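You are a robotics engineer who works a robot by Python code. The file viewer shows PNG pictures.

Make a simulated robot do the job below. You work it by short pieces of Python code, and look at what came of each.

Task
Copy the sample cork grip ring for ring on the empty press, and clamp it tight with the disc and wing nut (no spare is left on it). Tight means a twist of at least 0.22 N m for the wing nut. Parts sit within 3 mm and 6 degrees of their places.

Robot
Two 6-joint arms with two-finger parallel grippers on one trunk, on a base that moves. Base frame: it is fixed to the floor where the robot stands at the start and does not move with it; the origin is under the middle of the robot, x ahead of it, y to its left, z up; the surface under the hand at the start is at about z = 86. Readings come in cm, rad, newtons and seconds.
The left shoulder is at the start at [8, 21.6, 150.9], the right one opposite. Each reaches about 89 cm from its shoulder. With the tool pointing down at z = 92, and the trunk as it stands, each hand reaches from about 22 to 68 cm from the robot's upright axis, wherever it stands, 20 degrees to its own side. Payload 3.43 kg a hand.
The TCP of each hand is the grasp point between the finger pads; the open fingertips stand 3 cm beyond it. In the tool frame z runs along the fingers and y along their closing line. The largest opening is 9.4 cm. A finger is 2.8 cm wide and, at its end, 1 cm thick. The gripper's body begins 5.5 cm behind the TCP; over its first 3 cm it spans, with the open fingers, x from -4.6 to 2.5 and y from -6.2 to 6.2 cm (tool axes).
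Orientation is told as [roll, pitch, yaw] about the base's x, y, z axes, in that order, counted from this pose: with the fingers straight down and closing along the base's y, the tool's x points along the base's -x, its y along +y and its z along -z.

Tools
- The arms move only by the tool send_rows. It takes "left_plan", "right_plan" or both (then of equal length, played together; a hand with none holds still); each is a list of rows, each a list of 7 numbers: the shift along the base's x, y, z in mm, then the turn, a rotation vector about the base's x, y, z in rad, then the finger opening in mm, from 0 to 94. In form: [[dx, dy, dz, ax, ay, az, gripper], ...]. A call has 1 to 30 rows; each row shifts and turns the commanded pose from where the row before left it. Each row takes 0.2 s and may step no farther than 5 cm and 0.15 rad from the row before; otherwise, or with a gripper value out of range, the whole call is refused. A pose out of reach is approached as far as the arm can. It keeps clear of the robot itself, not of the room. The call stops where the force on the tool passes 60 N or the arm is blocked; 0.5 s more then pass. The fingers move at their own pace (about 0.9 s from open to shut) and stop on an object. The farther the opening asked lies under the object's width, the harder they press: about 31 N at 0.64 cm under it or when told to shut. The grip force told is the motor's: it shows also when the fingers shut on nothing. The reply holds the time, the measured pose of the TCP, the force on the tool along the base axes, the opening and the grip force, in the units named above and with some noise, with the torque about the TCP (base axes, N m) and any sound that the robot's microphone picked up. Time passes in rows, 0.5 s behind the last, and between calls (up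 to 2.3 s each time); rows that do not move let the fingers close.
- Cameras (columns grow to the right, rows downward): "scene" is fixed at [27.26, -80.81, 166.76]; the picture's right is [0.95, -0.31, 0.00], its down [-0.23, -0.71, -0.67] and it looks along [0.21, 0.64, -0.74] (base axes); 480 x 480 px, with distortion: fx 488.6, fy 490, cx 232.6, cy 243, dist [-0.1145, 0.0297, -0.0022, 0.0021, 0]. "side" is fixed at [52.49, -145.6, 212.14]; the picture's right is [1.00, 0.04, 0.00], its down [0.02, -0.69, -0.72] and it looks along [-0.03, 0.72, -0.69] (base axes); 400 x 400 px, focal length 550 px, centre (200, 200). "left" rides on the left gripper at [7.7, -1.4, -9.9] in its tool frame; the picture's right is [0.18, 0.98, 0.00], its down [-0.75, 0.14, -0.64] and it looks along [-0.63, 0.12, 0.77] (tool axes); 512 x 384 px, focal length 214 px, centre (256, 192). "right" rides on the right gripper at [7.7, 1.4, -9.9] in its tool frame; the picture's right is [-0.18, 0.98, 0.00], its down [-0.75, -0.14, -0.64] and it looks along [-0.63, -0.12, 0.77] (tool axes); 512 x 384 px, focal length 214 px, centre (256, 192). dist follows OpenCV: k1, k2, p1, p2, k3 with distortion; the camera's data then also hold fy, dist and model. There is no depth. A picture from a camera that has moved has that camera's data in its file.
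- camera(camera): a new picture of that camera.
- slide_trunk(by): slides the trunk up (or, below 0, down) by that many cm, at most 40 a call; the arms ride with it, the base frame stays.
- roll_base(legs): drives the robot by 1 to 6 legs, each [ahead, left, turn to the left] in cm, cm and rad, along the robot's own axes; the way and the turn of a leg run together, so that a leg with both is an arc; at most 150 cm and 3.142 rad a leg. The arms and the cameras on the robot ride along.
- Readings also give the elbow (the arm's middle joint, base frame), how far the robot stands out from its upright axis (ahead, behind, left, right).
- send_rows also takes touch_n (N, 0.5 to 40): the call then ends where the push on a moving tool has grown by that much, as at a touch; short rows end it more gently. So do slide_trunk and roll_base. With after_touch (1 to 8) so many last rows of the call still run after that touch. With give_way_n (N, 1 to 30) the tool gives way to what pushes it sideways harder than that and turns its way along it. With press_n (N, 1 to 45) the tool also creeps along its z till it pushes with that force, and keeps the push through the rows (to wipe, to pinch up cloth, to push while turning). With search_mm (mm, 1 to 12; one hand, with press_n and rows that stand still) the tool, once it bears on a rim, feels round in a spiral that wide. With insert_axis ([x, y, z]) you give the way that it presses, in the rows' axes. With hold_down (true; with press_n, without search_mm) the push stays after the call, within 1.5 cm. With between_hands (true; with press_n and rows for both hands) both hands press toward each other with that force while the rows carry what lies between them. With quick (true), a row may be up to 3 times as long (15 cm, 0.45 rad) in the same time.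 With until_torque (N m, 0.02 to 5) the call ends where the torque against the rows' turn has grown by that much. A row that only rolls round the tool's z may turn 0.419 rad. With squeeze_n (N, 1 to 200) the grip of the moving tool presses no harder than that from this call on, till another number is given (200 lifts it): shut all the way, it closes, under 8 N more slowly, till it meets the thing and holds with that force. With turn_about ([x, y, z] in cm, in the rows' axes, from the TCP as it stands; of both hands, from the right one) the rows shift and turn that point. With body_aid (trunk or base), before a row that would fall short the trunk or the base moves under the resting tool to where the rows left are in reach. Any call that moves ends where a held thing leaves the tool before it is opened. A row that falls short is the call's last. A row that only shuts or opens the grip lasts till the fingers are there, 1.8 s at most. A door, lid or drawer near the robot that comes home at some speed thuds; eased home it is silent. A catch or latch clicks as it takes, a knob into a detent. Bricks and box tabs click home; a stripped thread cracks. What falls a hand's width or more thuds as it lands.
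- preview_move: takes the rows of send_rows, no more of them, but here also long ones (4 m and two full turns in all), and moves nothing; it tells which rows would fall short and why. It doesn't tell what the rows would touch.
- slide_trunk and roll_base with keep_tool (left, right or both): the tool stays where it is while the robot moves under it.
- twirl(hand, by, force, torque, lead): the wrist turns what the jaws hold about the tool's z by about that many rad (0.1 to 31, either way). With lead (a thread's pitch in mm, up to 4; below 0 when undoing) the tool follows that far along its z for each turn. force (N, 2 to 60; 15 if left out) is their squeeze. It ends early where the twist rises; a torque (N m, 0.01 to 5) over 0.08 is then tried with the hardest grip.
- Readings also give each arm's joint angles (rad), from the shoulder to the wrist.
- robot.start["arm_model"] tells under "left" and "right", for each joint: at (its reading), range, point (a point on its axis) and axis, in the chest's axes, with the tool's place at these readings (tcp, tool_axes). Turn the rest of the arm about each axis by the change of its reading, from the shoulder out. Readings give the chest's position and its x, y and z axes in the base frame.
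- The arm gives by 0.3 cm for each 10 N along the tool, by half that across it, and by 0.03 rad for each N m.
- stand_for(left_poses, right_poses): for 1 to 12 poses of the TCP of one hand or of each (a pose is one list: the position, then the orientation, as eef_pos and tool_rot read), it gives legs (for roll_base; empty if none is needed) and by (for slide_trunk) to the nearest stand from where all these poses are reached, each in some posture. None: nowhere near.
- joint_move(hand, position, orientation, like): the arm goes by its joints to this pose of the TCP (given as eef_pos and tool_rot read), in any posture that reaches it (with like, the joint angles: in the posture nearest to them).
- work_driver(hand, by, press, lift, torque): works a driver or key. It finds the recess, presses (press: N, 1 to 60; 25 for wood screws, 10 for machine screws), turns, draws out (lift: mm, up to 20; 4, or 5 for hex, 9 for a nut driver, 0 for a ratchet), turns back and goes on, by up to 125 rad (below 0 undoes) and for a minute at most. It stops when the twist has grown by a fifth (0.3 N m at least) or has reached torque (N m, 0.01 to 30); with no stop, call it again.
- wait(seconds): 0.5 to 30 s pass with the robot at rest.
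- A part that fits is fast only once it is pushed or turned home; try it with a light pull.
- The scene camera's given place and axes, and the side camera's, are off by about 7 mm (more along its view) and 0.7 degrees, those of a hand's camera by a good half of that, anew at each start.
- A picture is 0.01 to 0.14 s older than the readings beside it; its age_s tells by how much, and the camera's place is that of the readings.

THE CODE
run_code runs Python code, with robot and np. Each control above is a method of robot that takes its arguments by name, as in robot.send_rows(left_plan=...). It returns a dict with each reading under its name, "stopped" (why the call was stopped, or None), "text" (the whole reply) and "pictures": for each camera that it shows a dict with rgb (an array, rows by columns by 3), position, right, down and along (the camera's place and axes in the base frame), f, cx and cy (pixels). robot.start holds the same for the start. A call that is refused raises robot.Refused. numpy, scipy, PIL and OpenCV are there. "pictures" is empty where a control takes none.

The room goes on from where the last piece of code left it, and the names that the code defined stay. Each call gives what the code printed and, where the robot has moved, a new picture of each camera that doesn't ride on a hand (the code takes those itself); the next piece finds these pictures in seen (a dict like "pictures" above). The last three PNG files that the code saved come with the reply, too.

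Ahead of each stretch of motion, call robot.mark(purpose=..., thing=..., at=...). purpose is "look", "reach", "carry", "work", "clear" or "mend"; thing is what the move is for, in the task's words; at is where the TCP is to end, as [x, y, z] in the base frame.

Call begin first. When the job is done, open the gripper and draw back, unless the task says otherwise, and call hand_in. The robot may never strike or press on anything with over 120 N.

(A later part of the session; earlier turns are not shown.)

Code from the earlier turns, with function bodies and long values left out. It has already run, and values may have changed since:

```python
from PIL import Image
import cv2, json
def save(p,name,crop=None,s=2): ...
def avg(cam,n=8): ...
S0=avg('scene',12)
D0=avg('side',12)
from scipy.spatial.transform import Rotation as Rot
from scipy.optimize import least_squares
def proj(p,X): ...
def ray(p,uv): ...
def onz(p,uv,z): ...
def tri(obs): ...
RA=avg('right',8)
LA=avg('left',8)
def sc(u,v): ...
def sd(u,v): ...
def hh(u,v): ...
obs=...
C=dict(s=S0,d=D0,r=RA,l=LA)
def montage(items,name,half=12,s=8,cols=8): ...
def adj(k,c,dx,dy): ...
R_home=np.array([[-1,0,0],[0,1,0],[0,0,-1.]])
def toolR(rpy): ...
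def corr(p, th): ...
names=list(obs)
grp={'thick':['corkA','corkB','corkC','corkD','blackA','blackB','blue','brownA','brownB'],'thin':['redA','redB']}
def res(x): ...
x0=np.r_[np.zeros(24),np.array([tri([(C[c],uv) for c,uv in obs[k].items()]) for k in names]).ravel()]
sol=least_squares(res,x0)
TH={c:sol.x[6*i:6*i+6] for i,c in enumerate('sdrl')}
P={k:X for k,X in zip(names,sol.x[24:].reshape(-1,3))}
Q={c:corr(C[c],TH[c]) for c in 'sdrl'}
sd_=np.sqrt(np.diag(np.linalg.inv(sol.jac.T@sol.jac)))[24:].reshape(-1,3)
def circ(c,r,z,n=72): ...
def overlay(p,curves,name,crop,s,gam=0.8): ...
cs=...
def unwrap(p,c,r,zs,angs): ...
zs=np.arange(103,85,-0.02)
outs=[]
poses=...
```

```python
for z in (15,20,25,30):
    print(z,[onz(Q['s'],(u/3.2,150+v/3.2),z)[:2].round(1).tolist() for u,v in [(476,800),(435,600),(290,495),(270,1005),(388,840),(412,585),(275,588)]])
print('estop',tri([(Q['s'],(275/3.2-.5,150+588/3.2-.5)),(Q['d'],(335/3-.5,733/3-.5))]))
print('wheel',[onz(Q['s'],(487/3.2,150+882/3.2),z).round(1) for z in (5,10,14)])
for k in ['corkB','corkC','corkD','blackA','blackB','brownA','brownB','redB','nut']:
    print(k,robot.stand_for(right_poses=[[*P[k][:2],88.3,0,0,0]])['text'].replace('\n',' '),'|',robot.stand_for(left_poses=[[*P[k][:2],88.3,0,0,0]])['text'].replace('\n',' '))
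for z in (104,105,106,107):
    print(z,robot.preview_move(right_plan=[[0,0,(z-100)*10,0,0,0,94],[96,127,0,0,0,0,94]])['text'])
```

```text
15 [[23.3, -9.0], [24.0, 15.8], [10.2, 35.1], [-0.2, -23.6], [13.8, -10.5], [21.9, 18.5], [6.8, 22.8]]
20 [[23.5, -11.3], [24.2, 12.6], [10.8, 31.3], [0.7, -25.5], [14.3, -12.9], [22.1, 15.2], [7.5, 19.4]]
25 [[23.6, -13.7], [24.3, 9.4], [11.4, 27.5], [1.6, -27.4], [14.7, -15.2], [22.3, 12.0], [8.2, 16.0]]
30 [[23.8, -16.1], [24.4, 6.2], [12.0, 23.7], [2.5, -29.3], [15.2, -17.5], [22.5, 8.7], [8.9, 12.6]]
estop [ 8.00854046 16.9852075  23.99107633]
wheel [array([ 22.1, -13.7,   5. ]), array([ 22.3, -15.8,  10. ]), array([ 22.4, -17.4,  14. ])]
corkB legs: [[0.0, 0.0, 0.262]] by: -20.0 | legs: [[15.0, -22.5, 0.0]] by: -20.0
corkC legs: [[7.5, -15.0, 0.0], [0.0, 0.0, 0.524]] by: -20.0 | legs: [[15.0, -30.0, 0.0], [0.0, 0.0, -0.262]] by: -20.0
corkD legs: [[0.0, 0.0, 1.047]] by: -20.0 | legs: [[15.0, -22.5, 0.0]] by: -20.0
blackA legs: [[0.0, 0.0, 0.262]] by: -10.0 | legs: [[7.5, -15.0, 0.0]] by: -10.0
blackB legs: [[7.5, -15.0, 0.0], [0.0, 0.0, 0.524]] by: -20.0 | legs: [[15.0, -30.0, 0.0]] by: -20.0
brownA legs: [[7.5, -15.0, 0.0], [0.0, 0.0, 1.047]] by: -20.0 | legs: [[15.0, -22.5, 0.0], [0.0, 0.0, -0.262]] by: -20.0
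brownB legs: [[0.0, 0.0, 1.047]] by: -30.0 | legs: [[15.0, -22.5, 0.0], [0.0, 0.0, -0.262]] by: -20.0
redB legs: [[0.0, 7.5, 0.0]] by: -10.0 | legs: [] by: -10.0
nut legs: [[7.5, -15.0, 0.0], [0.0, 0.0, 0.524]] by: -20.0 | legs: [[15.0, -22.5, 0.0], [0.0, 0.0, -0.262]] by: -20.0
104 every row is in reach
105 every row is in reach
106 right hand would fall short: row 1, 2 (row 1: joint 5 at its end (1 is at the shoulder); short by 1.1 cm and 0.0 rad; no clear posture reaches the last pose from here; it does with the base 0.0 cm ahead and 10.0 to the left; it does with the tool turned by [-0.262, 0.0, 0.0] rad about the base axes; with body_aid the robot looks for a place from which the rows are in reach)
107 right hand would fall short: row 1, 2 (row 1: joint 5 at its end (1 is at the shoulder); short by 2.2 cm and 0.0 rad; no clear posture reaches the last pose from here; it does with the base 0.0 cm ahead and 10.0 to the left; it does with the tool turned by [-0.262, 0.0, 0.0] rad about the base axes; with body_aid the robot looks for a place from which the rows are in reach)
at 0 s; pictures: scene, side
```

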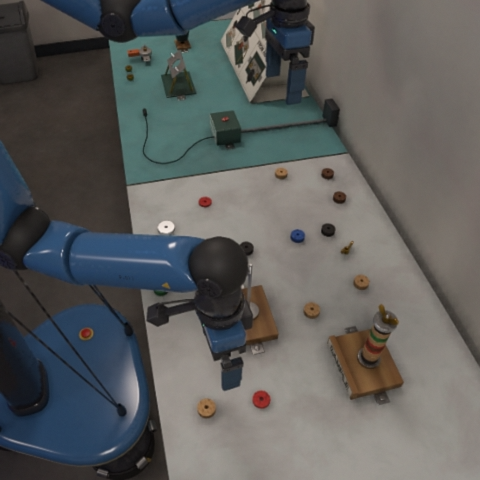

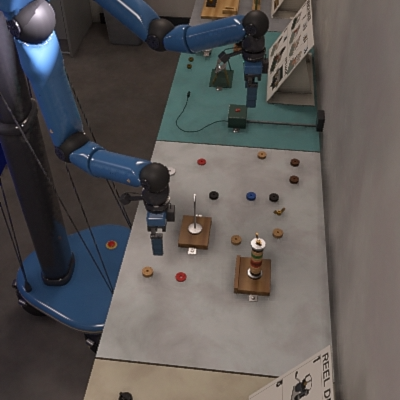

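```python
a=[robot.camera(camera='right') for i in range(10)]
print(a[0].keys())
print(np.array([x['pictures']['right']['position'] for x in a]).std(0),np.array([x['pictures']['right']['along'] for x in a]).std(0))
for nm,(s_,d_) in dict(box=((226,119),(237,110)),fan=((177,54),(221,54))).items(): print(nm,tri([(Q['s'],s_),(Q['d'],d_)]).round(1))
print('sign',onz(Q['s'],(250,102),85.1),onz(Q['s'],(308,100),85.1))
def TR(yaw,tilt=0): return Rot.from_euler('xyz',[0,-np.radians(tilt),np.radians(yaw)]).as_matrix()@R_home
def smooth_poly(pts,blend):
    pts=[np.array(p,float) for p in pts];out=[pts[0]]
    for i in range(1,len(pts)-1):
        a,b,c=pts[i-1:i+2];la,lc=np.linalg.norm(a-b),np.linalg.norm(c-b)
        bl=blend[i-1] if hasattr(blend,'__len__') else blend
        ra=min(bl,la*(1 if i==1 else .5));rc=min(bl,lc*(1 if i==len(pts)-2 else .5))
        A=b+(a-b)/la*ra;Cc=b+(c-b)/lc*rc
        for t in np.linspace(0,1,15): out.append((1-t)**2*A+2*t*(1-t)*b+t*t*Cc)
    out.append(pts[-1]);return np.array(out)
def plan(p0,R0,way,R1,g,n=None,blend=5,v=3.6,rspan=(0,1),g0=None,gfrom=0):
    poly=smooth_poly([p0]+list(way),blend);s=np.r_[0,np.cumsum(np.linalg.norm(np.diff(poly,axis=0),axis=1))];L=s[-1]
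    rv=Rot.from_matrix(R1@R0.T).as_rotvec();ang=np.linalg.norm(rv)
    if n is None: n=int(max(np.ceil(L/v*1.33),np.ceil(ang/0.13*1.33*(1.5 if rspan!=(0,1) else 1)/(rspan[1]-rspan[0])),np.ceil(np.sqrt(L)*1.3),2))
    t=(np.arange(n)+.5)/n;w=np.minimum(1,np.minimum(t,1-t)/0.25);u=np.r_[0,np.cumsum(w)]/w.sum()
    pos=np.stack([np.interp(u*L,s,poly[:,i]) for i in range(3)],1)
    if rspan==(0,1): ur=u
    else:
        ur=np.clip((u-rspan[0])/(rspan[1]-rspan[0]),0,1);ur=ur*ur*(3-2*ur)
    return [[*(10*(pos[i+1]-pos[i])).tolist(),*(rv*(ur[i+1]-ur[i])).tolist(),float(g if (g0 is None or u[i]>=gfrom) else g0)] for i in range(n)]
last=robot.start
def pose(h='right',r=None):
    r=r or last; return np.array(r[h+'_eef_pos'],float),toolR(r[h+'_tool_rot'])
def brief(r):
    print('t',r['time'],'stop',r['stopped'],'pos',np.round(r['right_eef_pos'],2),'rot',np.degrees(r['right_tool_rot']).round(2),'F',r['right_force'],'T',r['right_torque'],'w',r['right_grip_width'],'gf',r['right_gripper_force'])
    extra=[l for l in r['text'].split('\n') if not l.startswith(('left_','right_','time','chest','stands','robot x','trunk travel'))]
    if extra: print('  ',extra)
def send(rows=None,**kw):
    global last
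    last=robot.send_rows(right_plan=rows,**kw);brief(last);return last
p0,R0_=pose();pl,Rl=pose('left')
hovA=np.array([P['blackA'][0]-.3,P['blackA'][1],92.5])
rowsR=plan(p0,R0_,[[40,-21,99],hovA+[-1,-.3,4],hovA],TR(-11,5),54,blend=[12,4])
rowsL=plan(pl,Rl,[[52,17,121.5]],TR(-5,36),94,n=len(rowsR))
print(len(rowsR),(p0+np.cumsum(np.array(rowsR)[:,:3],0)/10).round(1))
print(robot.preview_move(right_plan=rowsR,left_plan=rowsL)['text'])
```

```text
dict_keys(['stopped', 'text', 'taken', 'pictures'])
[7.10542736e-15 7.10542736e-15 0.00000000e+00] [1.11022302e-16 1.38777878e-17 1.11022302e-16]
box [61.8 26.1 91.8]
fan [55.7 55.7 97.8]
sign [74.69779734 42.09731615 85.1       ] [92.27188454 37.76092229 85.1       ]
15 [[ 38.3 -43.4 100. ]
 [ 38.4 -42.1  99.9]
 [ 38.6 -39.8  99.8]
 [ 38.9 -36.6  99.7]
 [ 39.1 -33.1  99.5]
 [ 39.5 -29.7  99.4]
 [ 40.2 -26.4  99.1]
 [ 41.3 -23.1  98.8]
 [ 43.1 -20.2  98.4]
 [ 45.7 -18.   97.8]
 [ 48.6 -16.4  97.2]
 [ 51.2 -15.1  96. ]
 [ 52.5 -14.5  94.2]
 [ 53.  -14.3  92.9]
 [ 53.1 -14.2  92.5]]
left hand would fall short: row 2, 3, 4, 5, 6, 7, 8, 9, 10 (row 2: joint 5 at its end (1 is at the shoulder); short by 0.9 cm and 0.017 rad; another posture of the arm reaches the last pose; with body_aid the robot looks for a place from which the rows are in reach)
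at 0 s; pictures: scene, side
```

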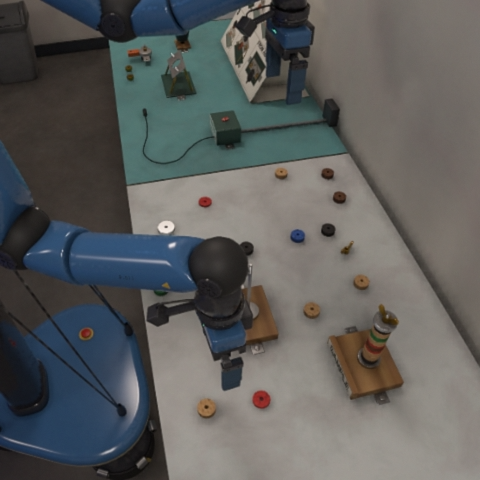

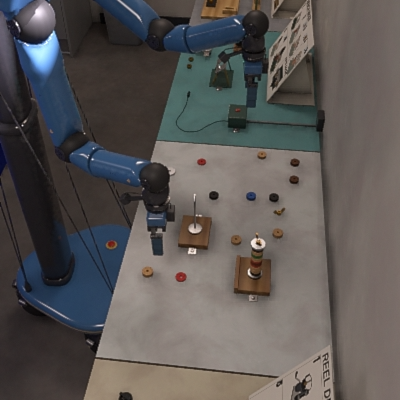

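```python
rowsL=plan(pl,Rl,[[62,8,120],[53,17,120.5]],TR(-5,36),94,n=len(rowsR),blend=10,rspan=(0,0.9))
pv=robot.preview_move(right_plan=rowsR,left_plan=rowsL)['text'];print(pv)
if pv.startswith('every'):
    robot.mark(purpose='reach',thing='black ring',at=[float(P['blackA'][0]),float(P['blackA'][1]),88.3])
    send(rowsR,left_plan=rowsL)
    V={}
    V['hovA']=avg('right',8);save(V['hovA'],'r.png');print({k:v for k,v in V['hovA'].items() if k not in('rgb','f32')})
```

```text
left hand would fall short: row 2, 3, 4 (row 2: joint 5 at its end (1 is at the shoulder); short by 0.9 cm and 0.0 rad; another posture of the arm reaches the last pose; with body_aid the robot looks for a place from which the rows are in reach)
at 0 s; pictures: scene, side
```

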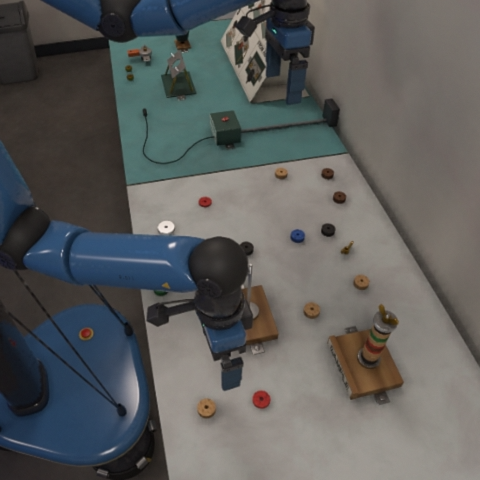

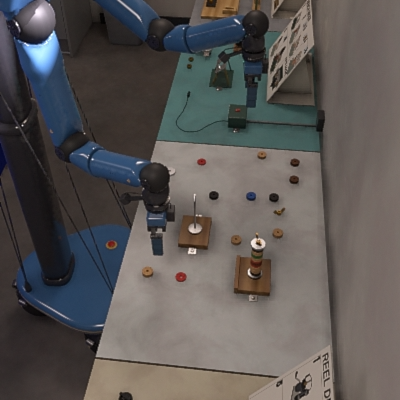

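```python
rowsL=plan(pl,Rl,[[65,6,120],[53,17,120.5]],TR(-5,36),94,n=len(rowsR),blend=12)
pv=robot.preview_move(right_plan=rowsR,left_plan=rowsL)['text'];print(pv)
if pv.startswith('every'):
    robot.mark(purpose='reach',thing='black ring',at=[float(P['blackA'][0]),float(P['blackA'][1]),88.3])
    send(rowsR,left_plan=rowsL)
    V={}
    V['hovA']=avg('right',8);save(V['hovA'],'r.png');print({k:v for k,v in V['hovA'].items() if k not in('rgb','f32')})
```

```text
every row is in reach
t 3.5 stop None pos [ 53.16 -14.1   92.46] rot [  0.17  -5.04 -10.94] F [-0.6, -0.3, 0.2] T [0.01, 0.01, 0.01] w 5.4 gf 0.1
   ["left joints allow a turn about the tool's z of: [2.967, -2.967]", "right joints allow a turn about the tool's z of: [2.618, -3.316]"]
{'position': array([ 44.89, -11.11, 101.58]), 'right': array([0.3642, 0.9312, 0.02  ]), 'down': array([ 0.6553, -0.2714,  0.705 ]), 'along': array([ 0.6618, -0.2436, -0.709 ]), 'f': 214.5, 'cx': 256.0, 'cy': 192.0, 'age_s': 0.047}
at 4 s; pictures: scene, side, r.png
```

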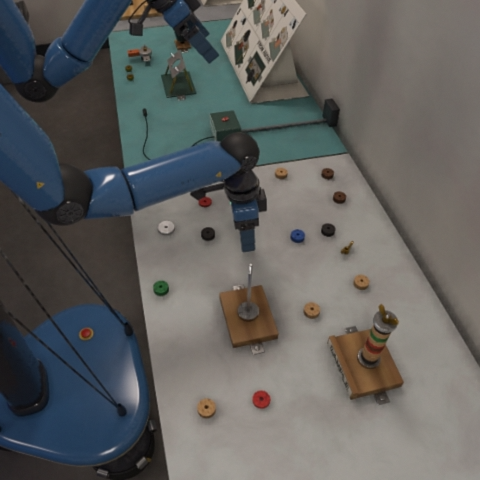

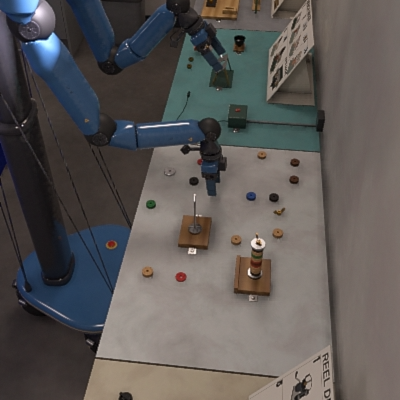

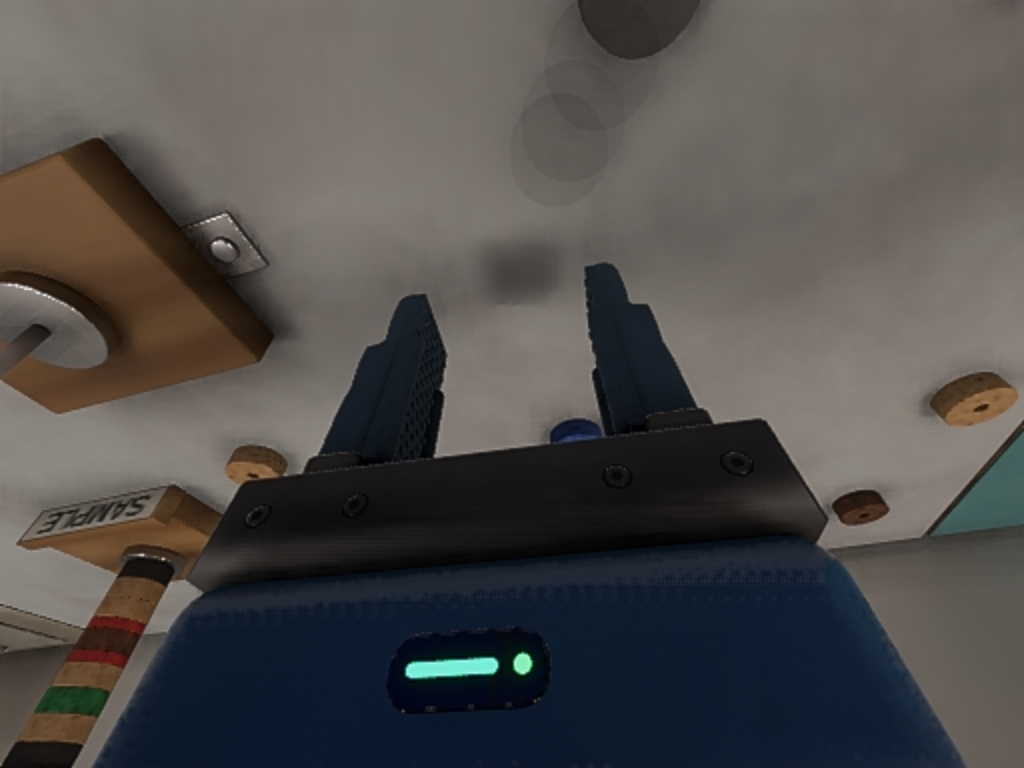

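```python
V['hovA']=avg('right',8);save(V['hovA'],'r.png')
S1=avg('scene',8);D1=avg('side',8)
save(S1,'a.png',(130,150,420,430),3.6)
save(np.clip(255*(V['hovA']['rgb']/255.)**.7,0,255).astype(np.uint8),'b.png',(0,230,130,384),6)
print(robot.camera(camera='scene')['taken'])
```

```text
at 4 s; pictures: r.png, a.png, b.png
```

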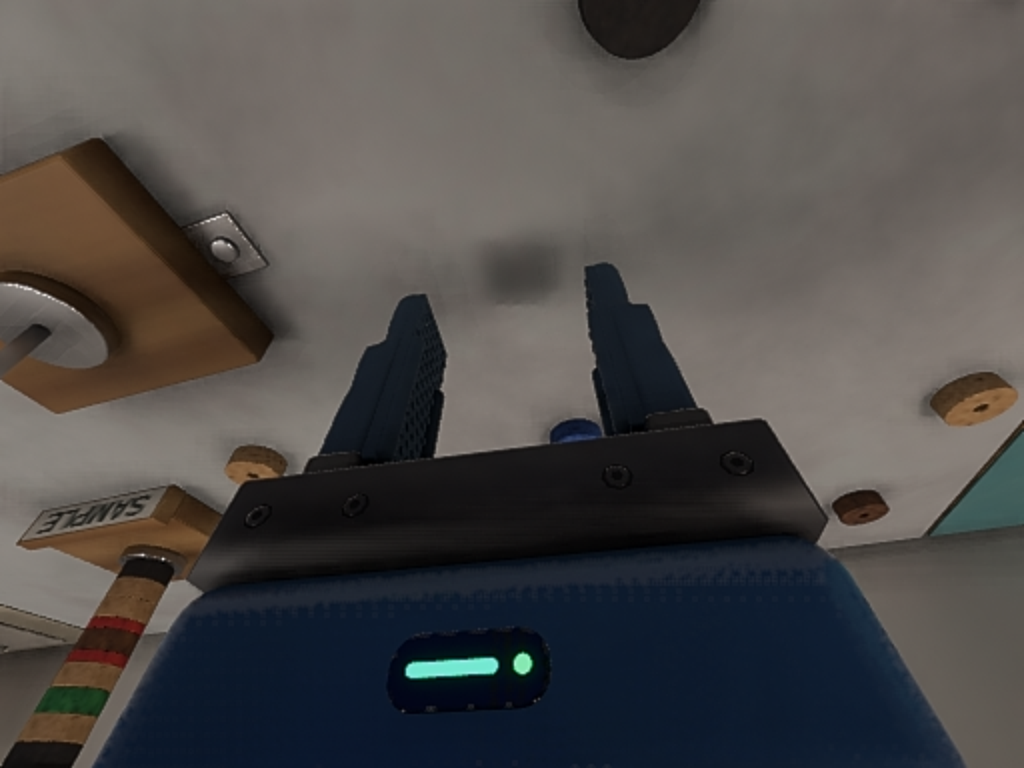

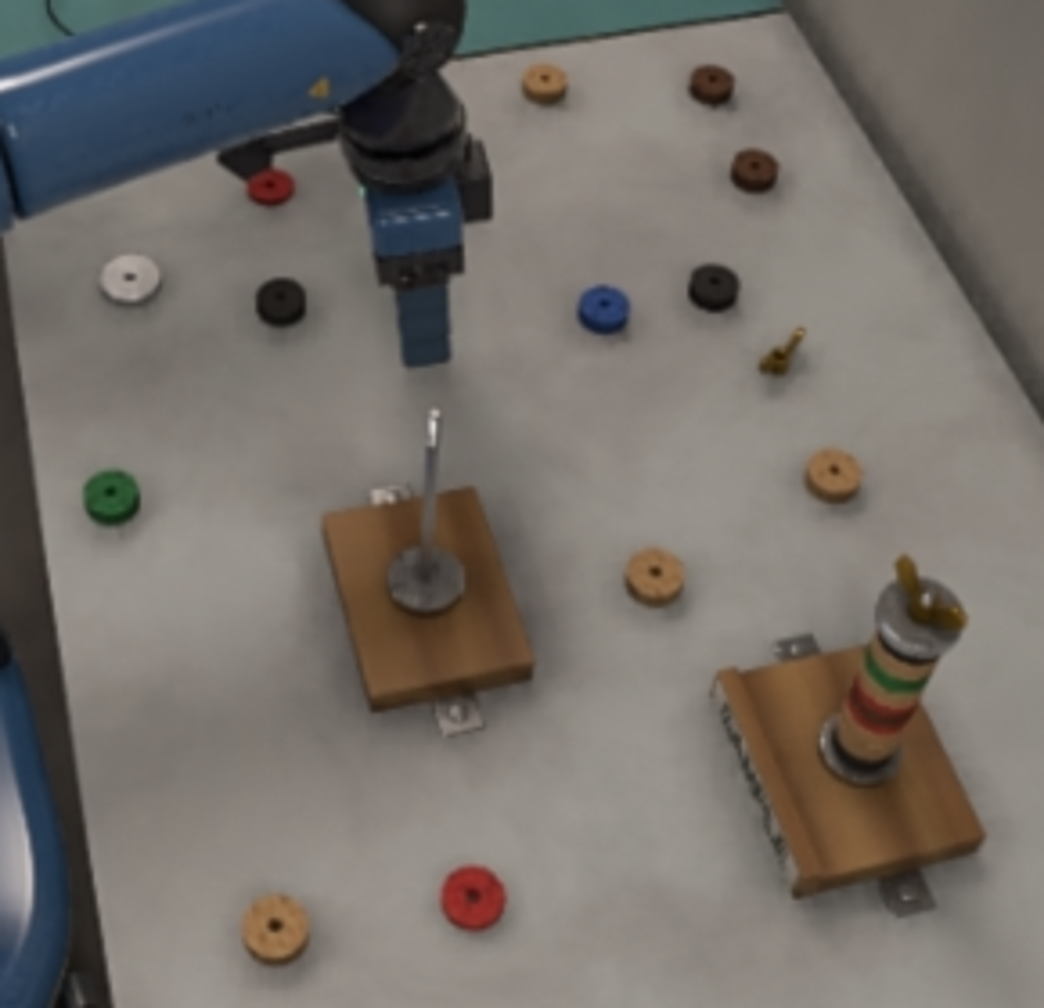

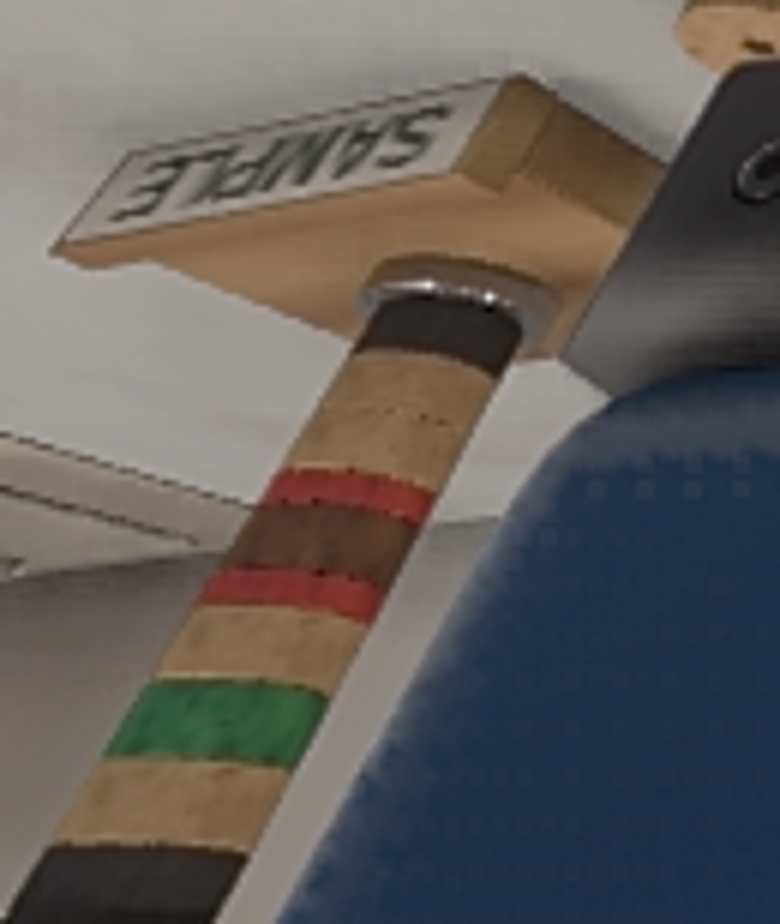

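```python
from scipy.ndimage import map_coordinates, gaussian_filter
def s1(u,v): return (130+u/3.6-.5,150+v/3.6-.5)
P['blackA0']=P['blackA'].copy()
P['blackA']=onz(Q['s'],s1(281,296),86.41);P['green']=onz(Q['s'],s1(111,491),86.41);P['disc']=onz(Q['s'],s1(129,277),85.75)
print(P['blackA'],P['green'],P['disc'])
# nominal mount of the right camera -> tool pose from picture pose
def camR(p):
    Rc=np.stack([p['right'],p['down'],p['along']],1);U,_,Vt=np.linalg.svd(Rc);return U@Vt
Ms=[]
for p,r in [(RA,robot.start),(V['hovA'],last)]:
    t,Rt=pose('right',r);Ms.append((Rt.T@(p['position']-t),Rt.T@camR(p)));print(Ms[-1][0].round(3),Ms[-1][1].T.round(4).tolist())
Mt=np.array([7.7,1.4,-9.9]);MR=Rot.from_matrix([m[1] for m in Ms]).mean().as_matrix()
def toolof(p):
    Rt=camR(p)@MR.T;return p['position']-Rt@Mt,Rt
def fingers(p,w):
    t,Rt=toolof(p);cs=[]
    for s in (-1,1):
        X=np.array([[1.4,s*w/2,-3],[1.4,s*w/2,3],[-1.4,s*w/2,3],[-1.4,s*w/2,-3]]);cs.append(t+X@Rt.T)
        X=np.array([[1.4,s*w/2,3],[1.4,s*(w/2+1),3],[1.4,s*(w/2+1),0]]);cs.append(t+X@Rt.T)
    return cs
q=corr(V['hovA'],TH['r'])
rod=P['rodtip']
cs=fingers(V['hovA'],5.4)+[circ(P[k],1.6,z) for k in ['blackA','corkB','corkD','brownB','blue'] for z in (P[k][2],85.13)]+[circ(rod,2.1,88.1),circ(rod,.3,88.1)]
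overlay(q,cs,'a.png',(0,0,512,300),2.6,.7)
overlay(q,fingers(V['hovA'],5.4),'b.png',(170,115,340,240),7,.55)
overlay(Q['r'],fingers(RA,9.4),'c.png',(140,115,380,240),5,.55)
```

```text
[46.65127276 -7.36748333 86.41      ] [ 33.02040167 -19.00353437  86.41      ] [37.97331594 -2.11829414 85.75      ]
[ 7.702  1.522 -9.93 ] [[-0.1832, 0.9831, -0.0017], [-0.7534, -0.1415, -0.6421], [-0.6315, -0.1164, 0.7666]]
[ 7.852  1.395 -9.844] [[-0.1818, 0.9833, -0.0011], [-0.7542, -0.1401, -0.6416], [-0.631, -0.1158, 0.7671]]
at 4 s; pictures: a.png, b.png, c.png
```

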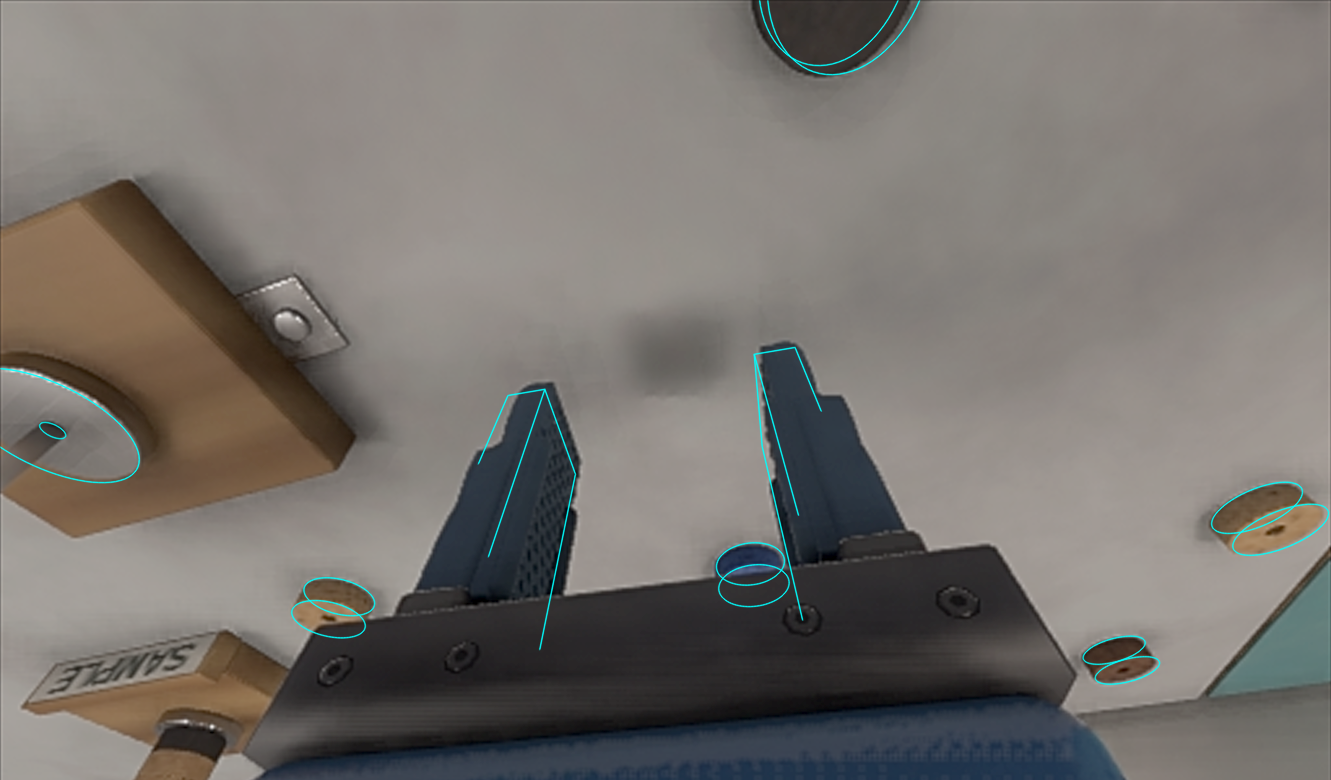

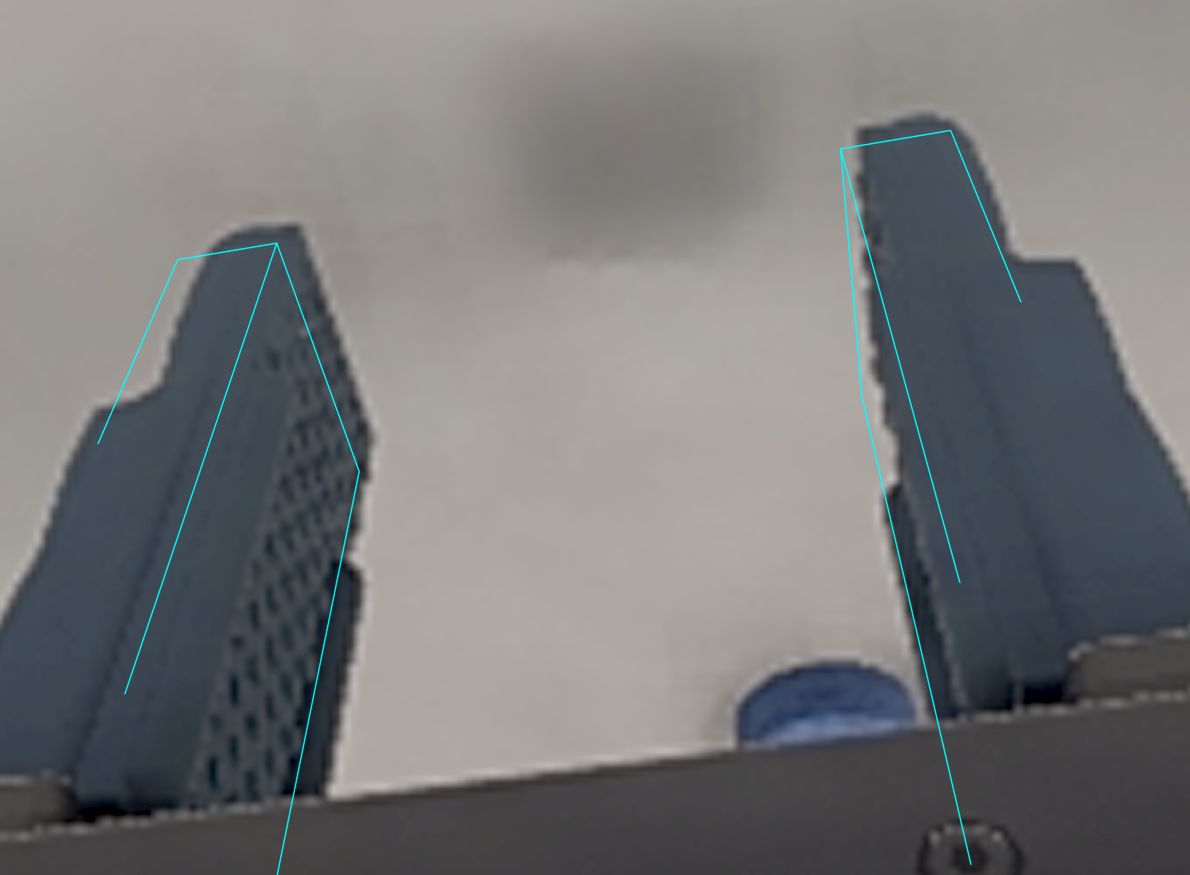

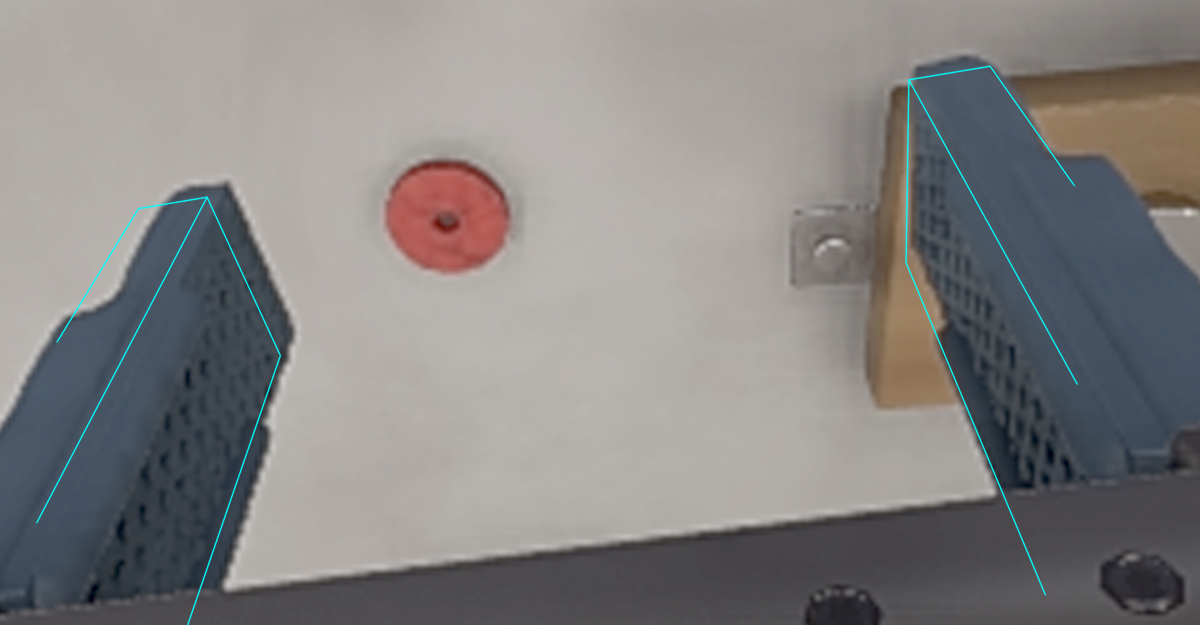

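```python
def edgefind(p,X,Xn,rng=2.0,thr=4):
    # X curve points, Xn neighbours along the curve -> edge points and normals
    uv=proj(p,X);tg=proj(p,Xn)-uv;tg/=np.linalg.norm(tg,axis=1)[:,None]+1e-12;nr=np.stack([tg[:,1],-tg[:,0]],1)
    ts=np.arange(-rng-1,rng+1.01,0.125);pts=uv[:,None]+ts[None,:,None]*nr[:,None]
    img=p['f32'];H,W=img.shape[:2]
    if 'gs' not in p: p['gs']=np.stack([gaussian_filter(img[...,c],0.5) for c in range(3)],-1)
    g=p['gs'];Y=g@[.3,.59,.11]
    ch=[Y,.5*(g[...,0]-Y),.5*(g[...,2]-Y)]
    prof=np.stack([map_coordinates(c,[pts[...,1],pts[...,0]],order=1,mode='nearest') for c in ch],-1)
    gr=np.linalg.norm(prof[:,8:]-prof[:,:-8],axis=2);tc=ts[4:-4]
    i=gr.argmax(1);m=gr.max(1)
    w=np.clip(gr-0.5*m[:,None],0,None)*(np.abs(tc[None]-tc[i][:,None])<=1.1)
    t=(w*tc).sum(1)/(w.sum(1)+1e-9)
    ok=(m>thr)&(i>2)&(i<len(tc)-3)&(uv[:,0]>2)&(uv[:,0]<W-3)&(uv[:,1]>2)&(uv[:,1]<H-3)
    return uv+t[:,None]*nr,nr,ok
def cpts(c,r,z,a): return np.stack([c[0]+r*np.cos(a),c[1]+r*np.sin(a),np.full(len(a),z)],1)
def handmask(p,w):
    t,Rt=toolof(p['raw'] if 'raw' in p else p);m=np.zeros((384,512),np.uint8)
    cv2.fillPoly(m,[np.array([[120,238],[386,205],[418,258],[490,384],[40,384],[90,292]])],1)
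    for s in(-1,1):
        for (zz,th) in [((0,3.05),1.1),((-6,0.6),1.6),((-6,-2.5),2.3)]:
            X=np.array([[x,s*(w/2+y),z] for x in(-1.45,1.45) for y in(-.05,th) for z in zz])
            cv2.fillConvexPoly(m,cv2.convexHull(np.round(proj(p,t+X@Rt.T)).astype(np.int32)),1)
    return cv2.dilate(m,np.ones((5,5),np.uint8))
def cal(p,c='r'):
    q=corr(p,TH[c]);q['raw']=p;return q
def ringedges(q,c,r,zt,zb,mask=None,rng=2.0,hole=None,n=48):
    d=q['position']-np.r_[c[:2],zt];a0=np.arctan2(d[1],d[0]);out=[]
    for kind,a,rr,z in [('t',a0+np.linspace(1.6,2*np.pi-1.6,n//2),r,zt),('b',a0+np.linspace(-1.3,1.3,n//2),r,zb)]+([('h',np.linspace(0,2*np.pi,16,endpoint=False),hole,zt)] if hole else []):
        e,nr,ok=edgefind(q,cpts(c,rr,z,a),cpts(c,rr,z,a+.01),rng if kind!='h' else min(rng,1.5))
        if mask is not None: ok&=mask[np.clip(e[:,1].round().astype(int),0,383),np.clip(e[:,0].round().astype(int),0,511)]==0
        if ok.sum()>2: out.append((kind,a[ok],e[ok],nr[ok]))
    return out
thin={'redA','redB'}
P['blackA']=tri([(Q['s'],s1(281,296)),(Q['d'],(193.7,180.3))]) if 0 else P['blackA']
ringsall=['corkA','corkB','corkC','corkD','blackA','blackB','blue','brownA','brownB','green','redA','redB']
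views=[('s',S1,None,ringsall),('d',D1,None,ringsall),('r',RA,9.4,['corkA','redA','blue','brownA']),('r',V['hovA'],5.4,['blackA','corkB','corkD','brownB','blue']),('l',LA,None,['corkB','corkC','corkD','blackB','blue','brownA','brownB'])]
fobs=[(V['hovA'],5.4,[((1.4,-1),(212.4,146.7)),((-1.4,-1),(222.9,177.0)),((1.4,1),(292.0,133.0))]),(RA,9.4,[((1.4,-1),(185.4,151.2)),((-1.4,-1),(198.6,181.2)),((1.4,1),(323.0,128.2))])]
G=dict(zt=85.13,hk=1.27,hn=0.6,r=1.6,rh=0.34)
def BA(views,iters=2,rng0=2.5):
    global TH,Q
    keys=sorted({k for v in views for k in v[3]})
    for it in range(iters):
        E=[]
        for vi,(c,p,w,ks) in enumerate(views):
            q=cal(p,c);mask=handmask(q,w) if w else None
            for k in ks:
                h=G['hn'] if k in thin else G['hk']
                near=c in 'rl' and np.linalg.norm(q['position']-P[k])<27 and k not in thin and 'black' not in k
                for e in ringedges(q,P[k],G['r'],G['zt']+h,G['zt'],mask,rng0 if it==0 else 1.5,G['rh'] if near else None): E.append((vi,k)+e)
        def res(x):
            th={c:x[6*i:6*i+6] for i,c in enumerate('sdrl')};zt,hk,hn,r,rh=x[24:29];bias=dict(zip('sdrl',x[29:33]));XY=dict(zip(keys,x[33:].reshape(-1,2)))
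            qs=[corr(v[1],th[v[0]]) for v in views];R_=[]
            for vi,k,kind,a,e,nr in E:
                z=zt+(0 if kind=='b' else hn if k in thin else hk)
                R_.append((((proj(qs[vi],cpts(XY[k],rh if kind=='h' else r,z,a))-e)*nr).sum(1)+(bias[views[vi][0]] if kind!='h' else 0))/(0.35 if views[vi][0] in 'rl' else .5))
            for p,w,fs in fobs:
                t,Rt=toolof(p);q=corr(p,th['r'])
                for (fx,s),uv in fs: R_.append((proj(q,t+Rt@[fx,s*w/2,3.0])[0]-uv)/0.4)
            for c in 'sd': R_+=[th[c][:3]/[.45,.45,.8],th[c][3:]/0.008]
            for c in 'rl': R_+=[th[c][:3]/.25,th[c][3:]/0.0045]
            R_.append(x[29:33]/0.2)
            return np.concatenate(R_)
        x0=np.r_[np.concatenate([TH[c] for c in 'sdrl']),[G[k] for k in('zt','hk','hn','r','rh')],np.zeros(4),np.concatenate([P[k][:2] for k in keys])]
        so=least_squares(res,x0,loss='soft_l1',x_scale='jac');x=so.x
        TH={c:x[6*i:6*i+6] for i,c in enumerate('sdrl')};G.update(zip(('zt','hk','hn','r','rh'),x[24:29]))
        for k,xy in zip(keys,x[33:].reshape(-1,2)): P[k]=np.r_[xy,G['zt']+(G['hn'] if k in thin else G['hk'])]
    Q={c:corr(C[c],TH[c]) for c in 'sdrl'}
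    sdv=np.sqrt(np.diag(np.linalg.pinv(so.jac.T@so.jac)))
    print('rms',np.sqrt(np.mean(so.fun**2)),len(so.fun),{k:round(v,3) for k,v in G.items()},sdv[24:29].round(3),'bias',x[29:33].round(2))
    for i,c in enumerate('sdrl'): print(c,TH[c][:3].round(3),np.degrees(TH[c][3:]).round(2),sdv[6*i:6*i+3].round(2))
    print({k:P[k][:2].round(2).tolist() for k in keys})
BA(views,3)
q=cal(V['hovA'])
overlay(q,fingers(V['hovA'],5.4)+[circ(P[k],G['r'],z) for k in ['blackA','corkB','corkD','brownB','blue'] for z in (P[k][2],G['zt'])],'a.png',(0,0,512,300),2.6,.7)
```

```text
rms 0.6045285162195688 1762 {'zt': np.float64(85.493), 'hk': np.float64(1.222), 'hn': np.float64(0.576), 'r': np.float64(1.603), 'rh': np.float64(0.343)} [0.058 0.02  0.034 0.009 0.009] bias [0.21 0.23 0.2  0.25]
s [ 0.937 -0.351 -0.458] [-0.19  0.32  0.17] [0.13 0.15 0.1 ]
d [0.474 1.253 0.514] [-0.12  0.19  0.34] [0.26 0.27 0.19]
r [ 0.082  0.125 -0.33 ] [-0.12  0.01 -0.19] [0.02 0.03 0.06]
l [-0.204 -0.165 -0.12 ] [ 0.04 -0.31 -0.23] [0.12 0.13 0.08]
{'blackA': [46.57, -7.73], 'blackB': [73.1, -15.09], 'blue': [65.67, -14.67], 'brownA': [80.53, -6.11], 'brownB': [81.64, 2.92], 'corkA': [34.63, -47.14], 'corkB': [60.37, -34.13], 'corkC': [73.22, -30.99], 'corkD': [70.34, 6.74], 'green': [33.01, -19.35], 'redA': [44.35, -48.43], 'redB': [48.93, 2.84]}
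at 4 s; pictures: a.png
```

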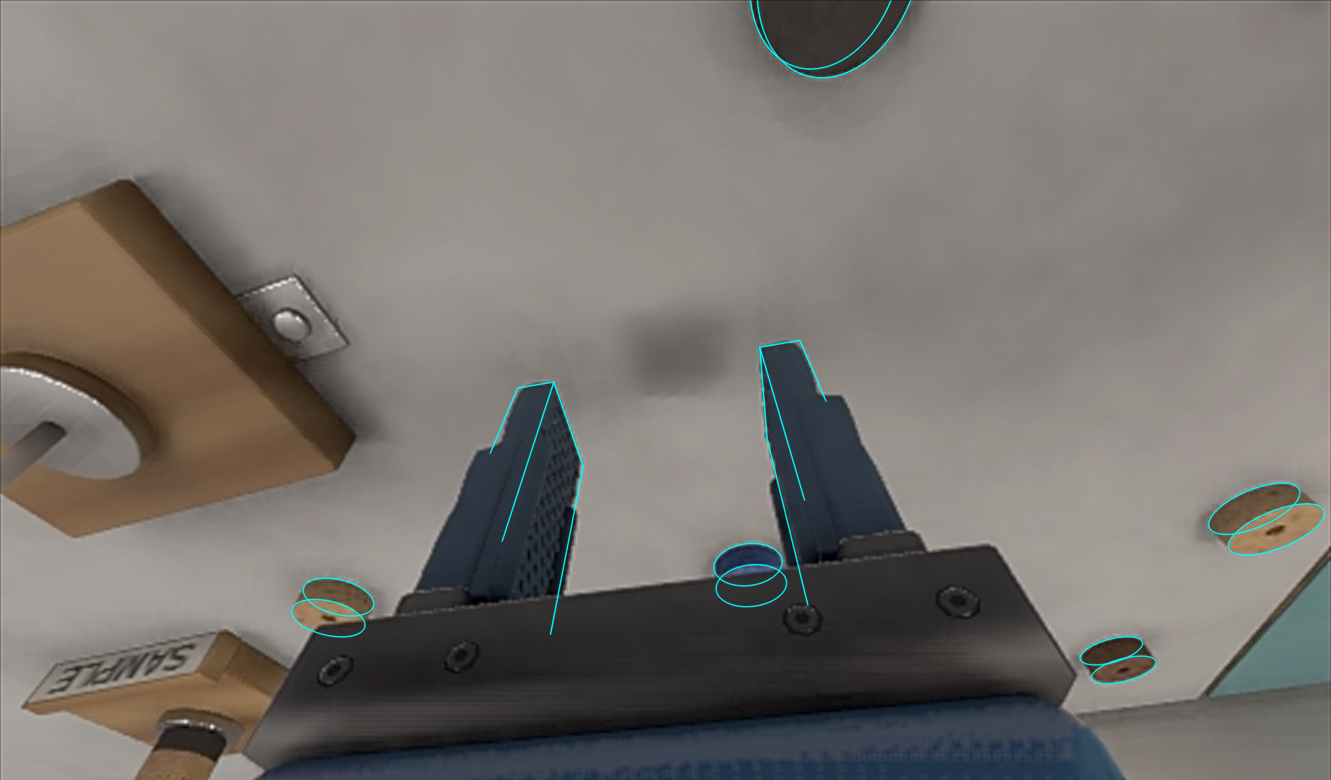

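```python
def look(n=5,name=None):
    p=avg('right',n)
    if name: V[name]=p
    return p
def here(): return toolof(robot.camera(camera='right')['pictures']['right'])
def grasp_pose(xy,Rt,gap=0.3,h=1.25):
    # tool pose with lowest finger corner 'gap' above the table and the ring axis through the pads' middle
    low=max(-(Rt@[s*1.4,0,3.0])[2] for s in(-1,1));z=G['zt']+gap+low
    zc=G['zt']+(gap+h)/2;d=Rt[:,2];s=(zc-z)/d[2]
    return np.r_[np.array(xy[:2])-s*d[:2],z]
Rg=TR(-11,5);g=grasp_pose(P['blackA'],Rg,0.3);print(g)
p0,Rn=here()
robot.mark(purpose='reach',thing='black ring',at=g.tolist())
send(plan(p0,Rn,[g+[0,0,4.2],g],Rg,54,blend=3,n=9))
p=look(6,'gA');print(toolof(p)[0]-g,Rot.from_matrix(toolof(p)[1]@Rg.T).as_rotvec())
q=cal(p);overlay(q,fingers(p,5.4)+[circ(P['blackA'],G['r'],z) for z in (P['blackA'][2],G['zt'])]+[circ(P['blackA'],G['rh'],P['blackA'][2])],'a.png',(180,100,340,230),6,.55)
save(p,'r.png')
```

```text
[46.34335085 -7.68720569 88.90396021]
t 5.9 stop None pos [46.66 -7.88 89.12] rot [  0.17  -5.04 -10.94] F [0.1, 0.8, -0.7] T [0.0, 0.01, -0.03] w 5.4 gf 0.0
   ["right joints allow a turn about the tool's z of: [2.443, -3.491]"]
[ 0.16416796 -0.12574576  0.13333919] [0.00254412 0.00047741 0.00076521]
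at 6 s; pictures: scene, side, a.png, r.png
```

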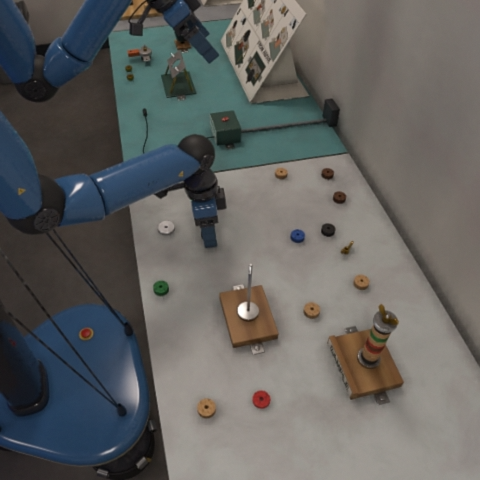

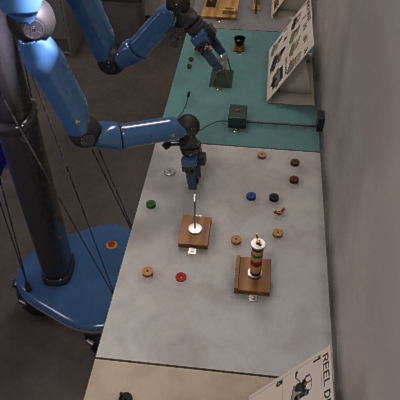

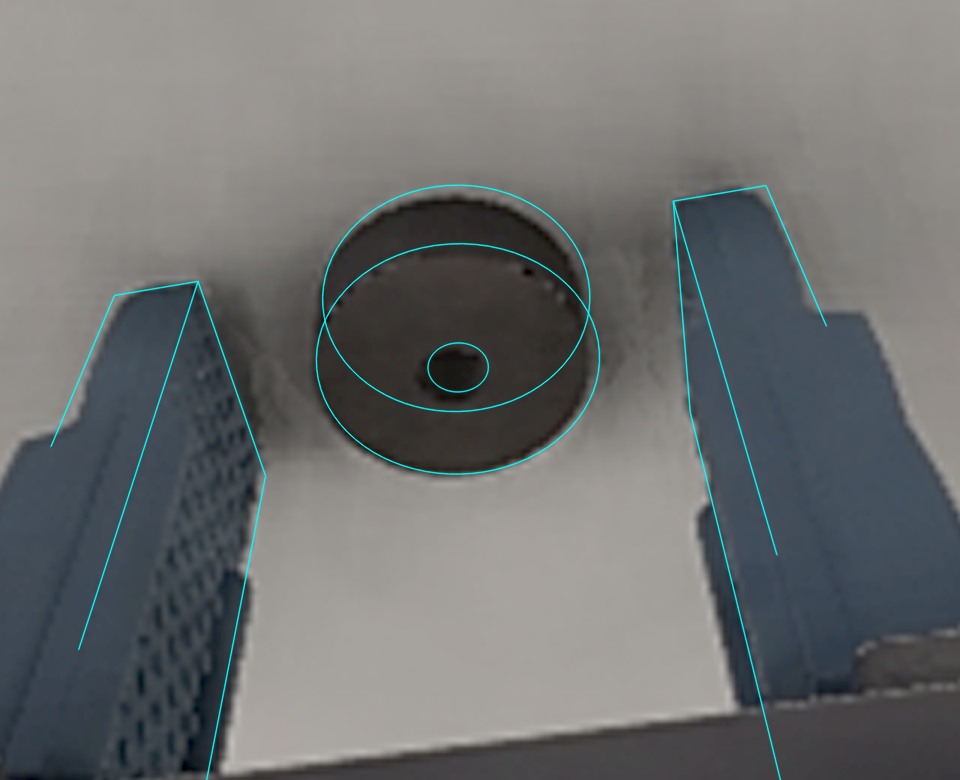

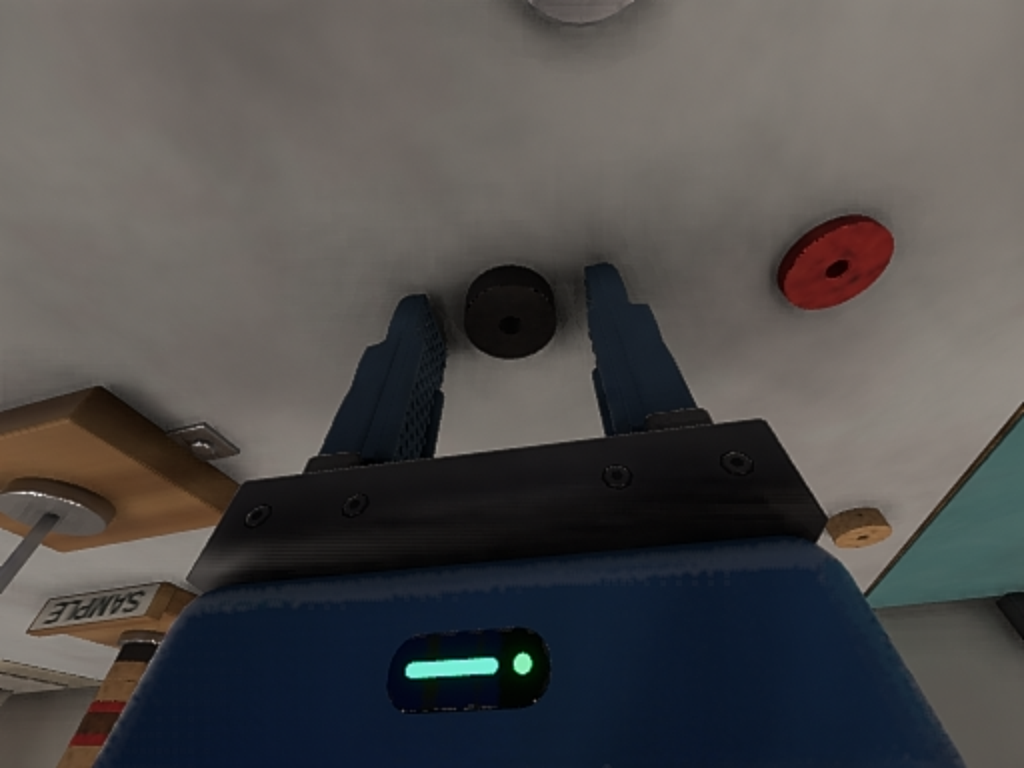

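```python
T0=toolof(RA)[0];T1=toolof(V['hovA'])[0];T2=toolof(V['gA'])[0];T3=here()[0]
print(T0,T1,T2,T3,'e1',T1-(T0+np.array(rowsR)[:,:3].sum(0)/10),'e2',T2-g,T3-g)
V['gA']=look(6)
views.append(('r',V['gA'],5.4,['blackA','redB','corkD']))
BA(views,3,3.0)
p=V['gA'];q=cal(p);overlay(q,fingers(p,5.4)+[circ(P[k],G['r'],z) for k in ['blackA','redB','corkD'] for z in (P[k][2],G['zt'])]+[circ(P['blackA'],G['rh'],P['blackA'][2])],'a.png',(180,90,460,285),4.5,.55)
```

```text
[ 38.31176958 -43.77082914 100.01291425] [ 53.0129309  -14.07310956  92.38772197] [46.50751881 -7.81295145 89.0372994 ] [46.50751881 -7.81295145 89.0372994 ] e1 [-0.13240555  0.05506947 -0.14519228] e2 [ 0.16416796 -0.12574576  0.13333919] [ 0.16416796 -0.12574576  0.13333919]
rms 0.6560424679483158 1879 {'zt': np.float64(85.621), 'hk': np.float64(1.181), 'hn': np.float64(0.544), 'r': np.float64(1.574), 'rh': np.float64(0.342)} [0.053 0.015 0.016 0.005 0.009] bias [0.07 0.13 0.01 0.07]
s [ 0.988 -0.536 -0.425] [-0.28  0.28  0.02] [0.12 0.14 0.1 ]
d [0.808 0.922 0.592] [-0.22  0.08  0.22] [0.26 0.25 0.19]
r [ 0.095  0.044 -0.343] [-0.45  0.   -0.37] [0.02 0.03 0.06]
l [-0.114 -0.346 -0.192] [-0.11 -0.33 -0.48] [0.12 0.13 0.08]
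{'blackA': [46.56, -7.8], 'blackB': [73.04, -15.08], 'blue': [65.61, -14.67], 'brownA': [80.45, -6.08], 'brownB': [81.5, 2.92], 'corkA': [34.69, -47.16], 'corkB': [60.41, -34.12], 'corkC': [73.22, -30.96], 'corkD': [70.13, 6.62], 'green': [33.01, -19.45], 'redA': [44.4, -48.43], 'redB': [48.89, 2.71]}
at 6 s; pictures: a.png
```

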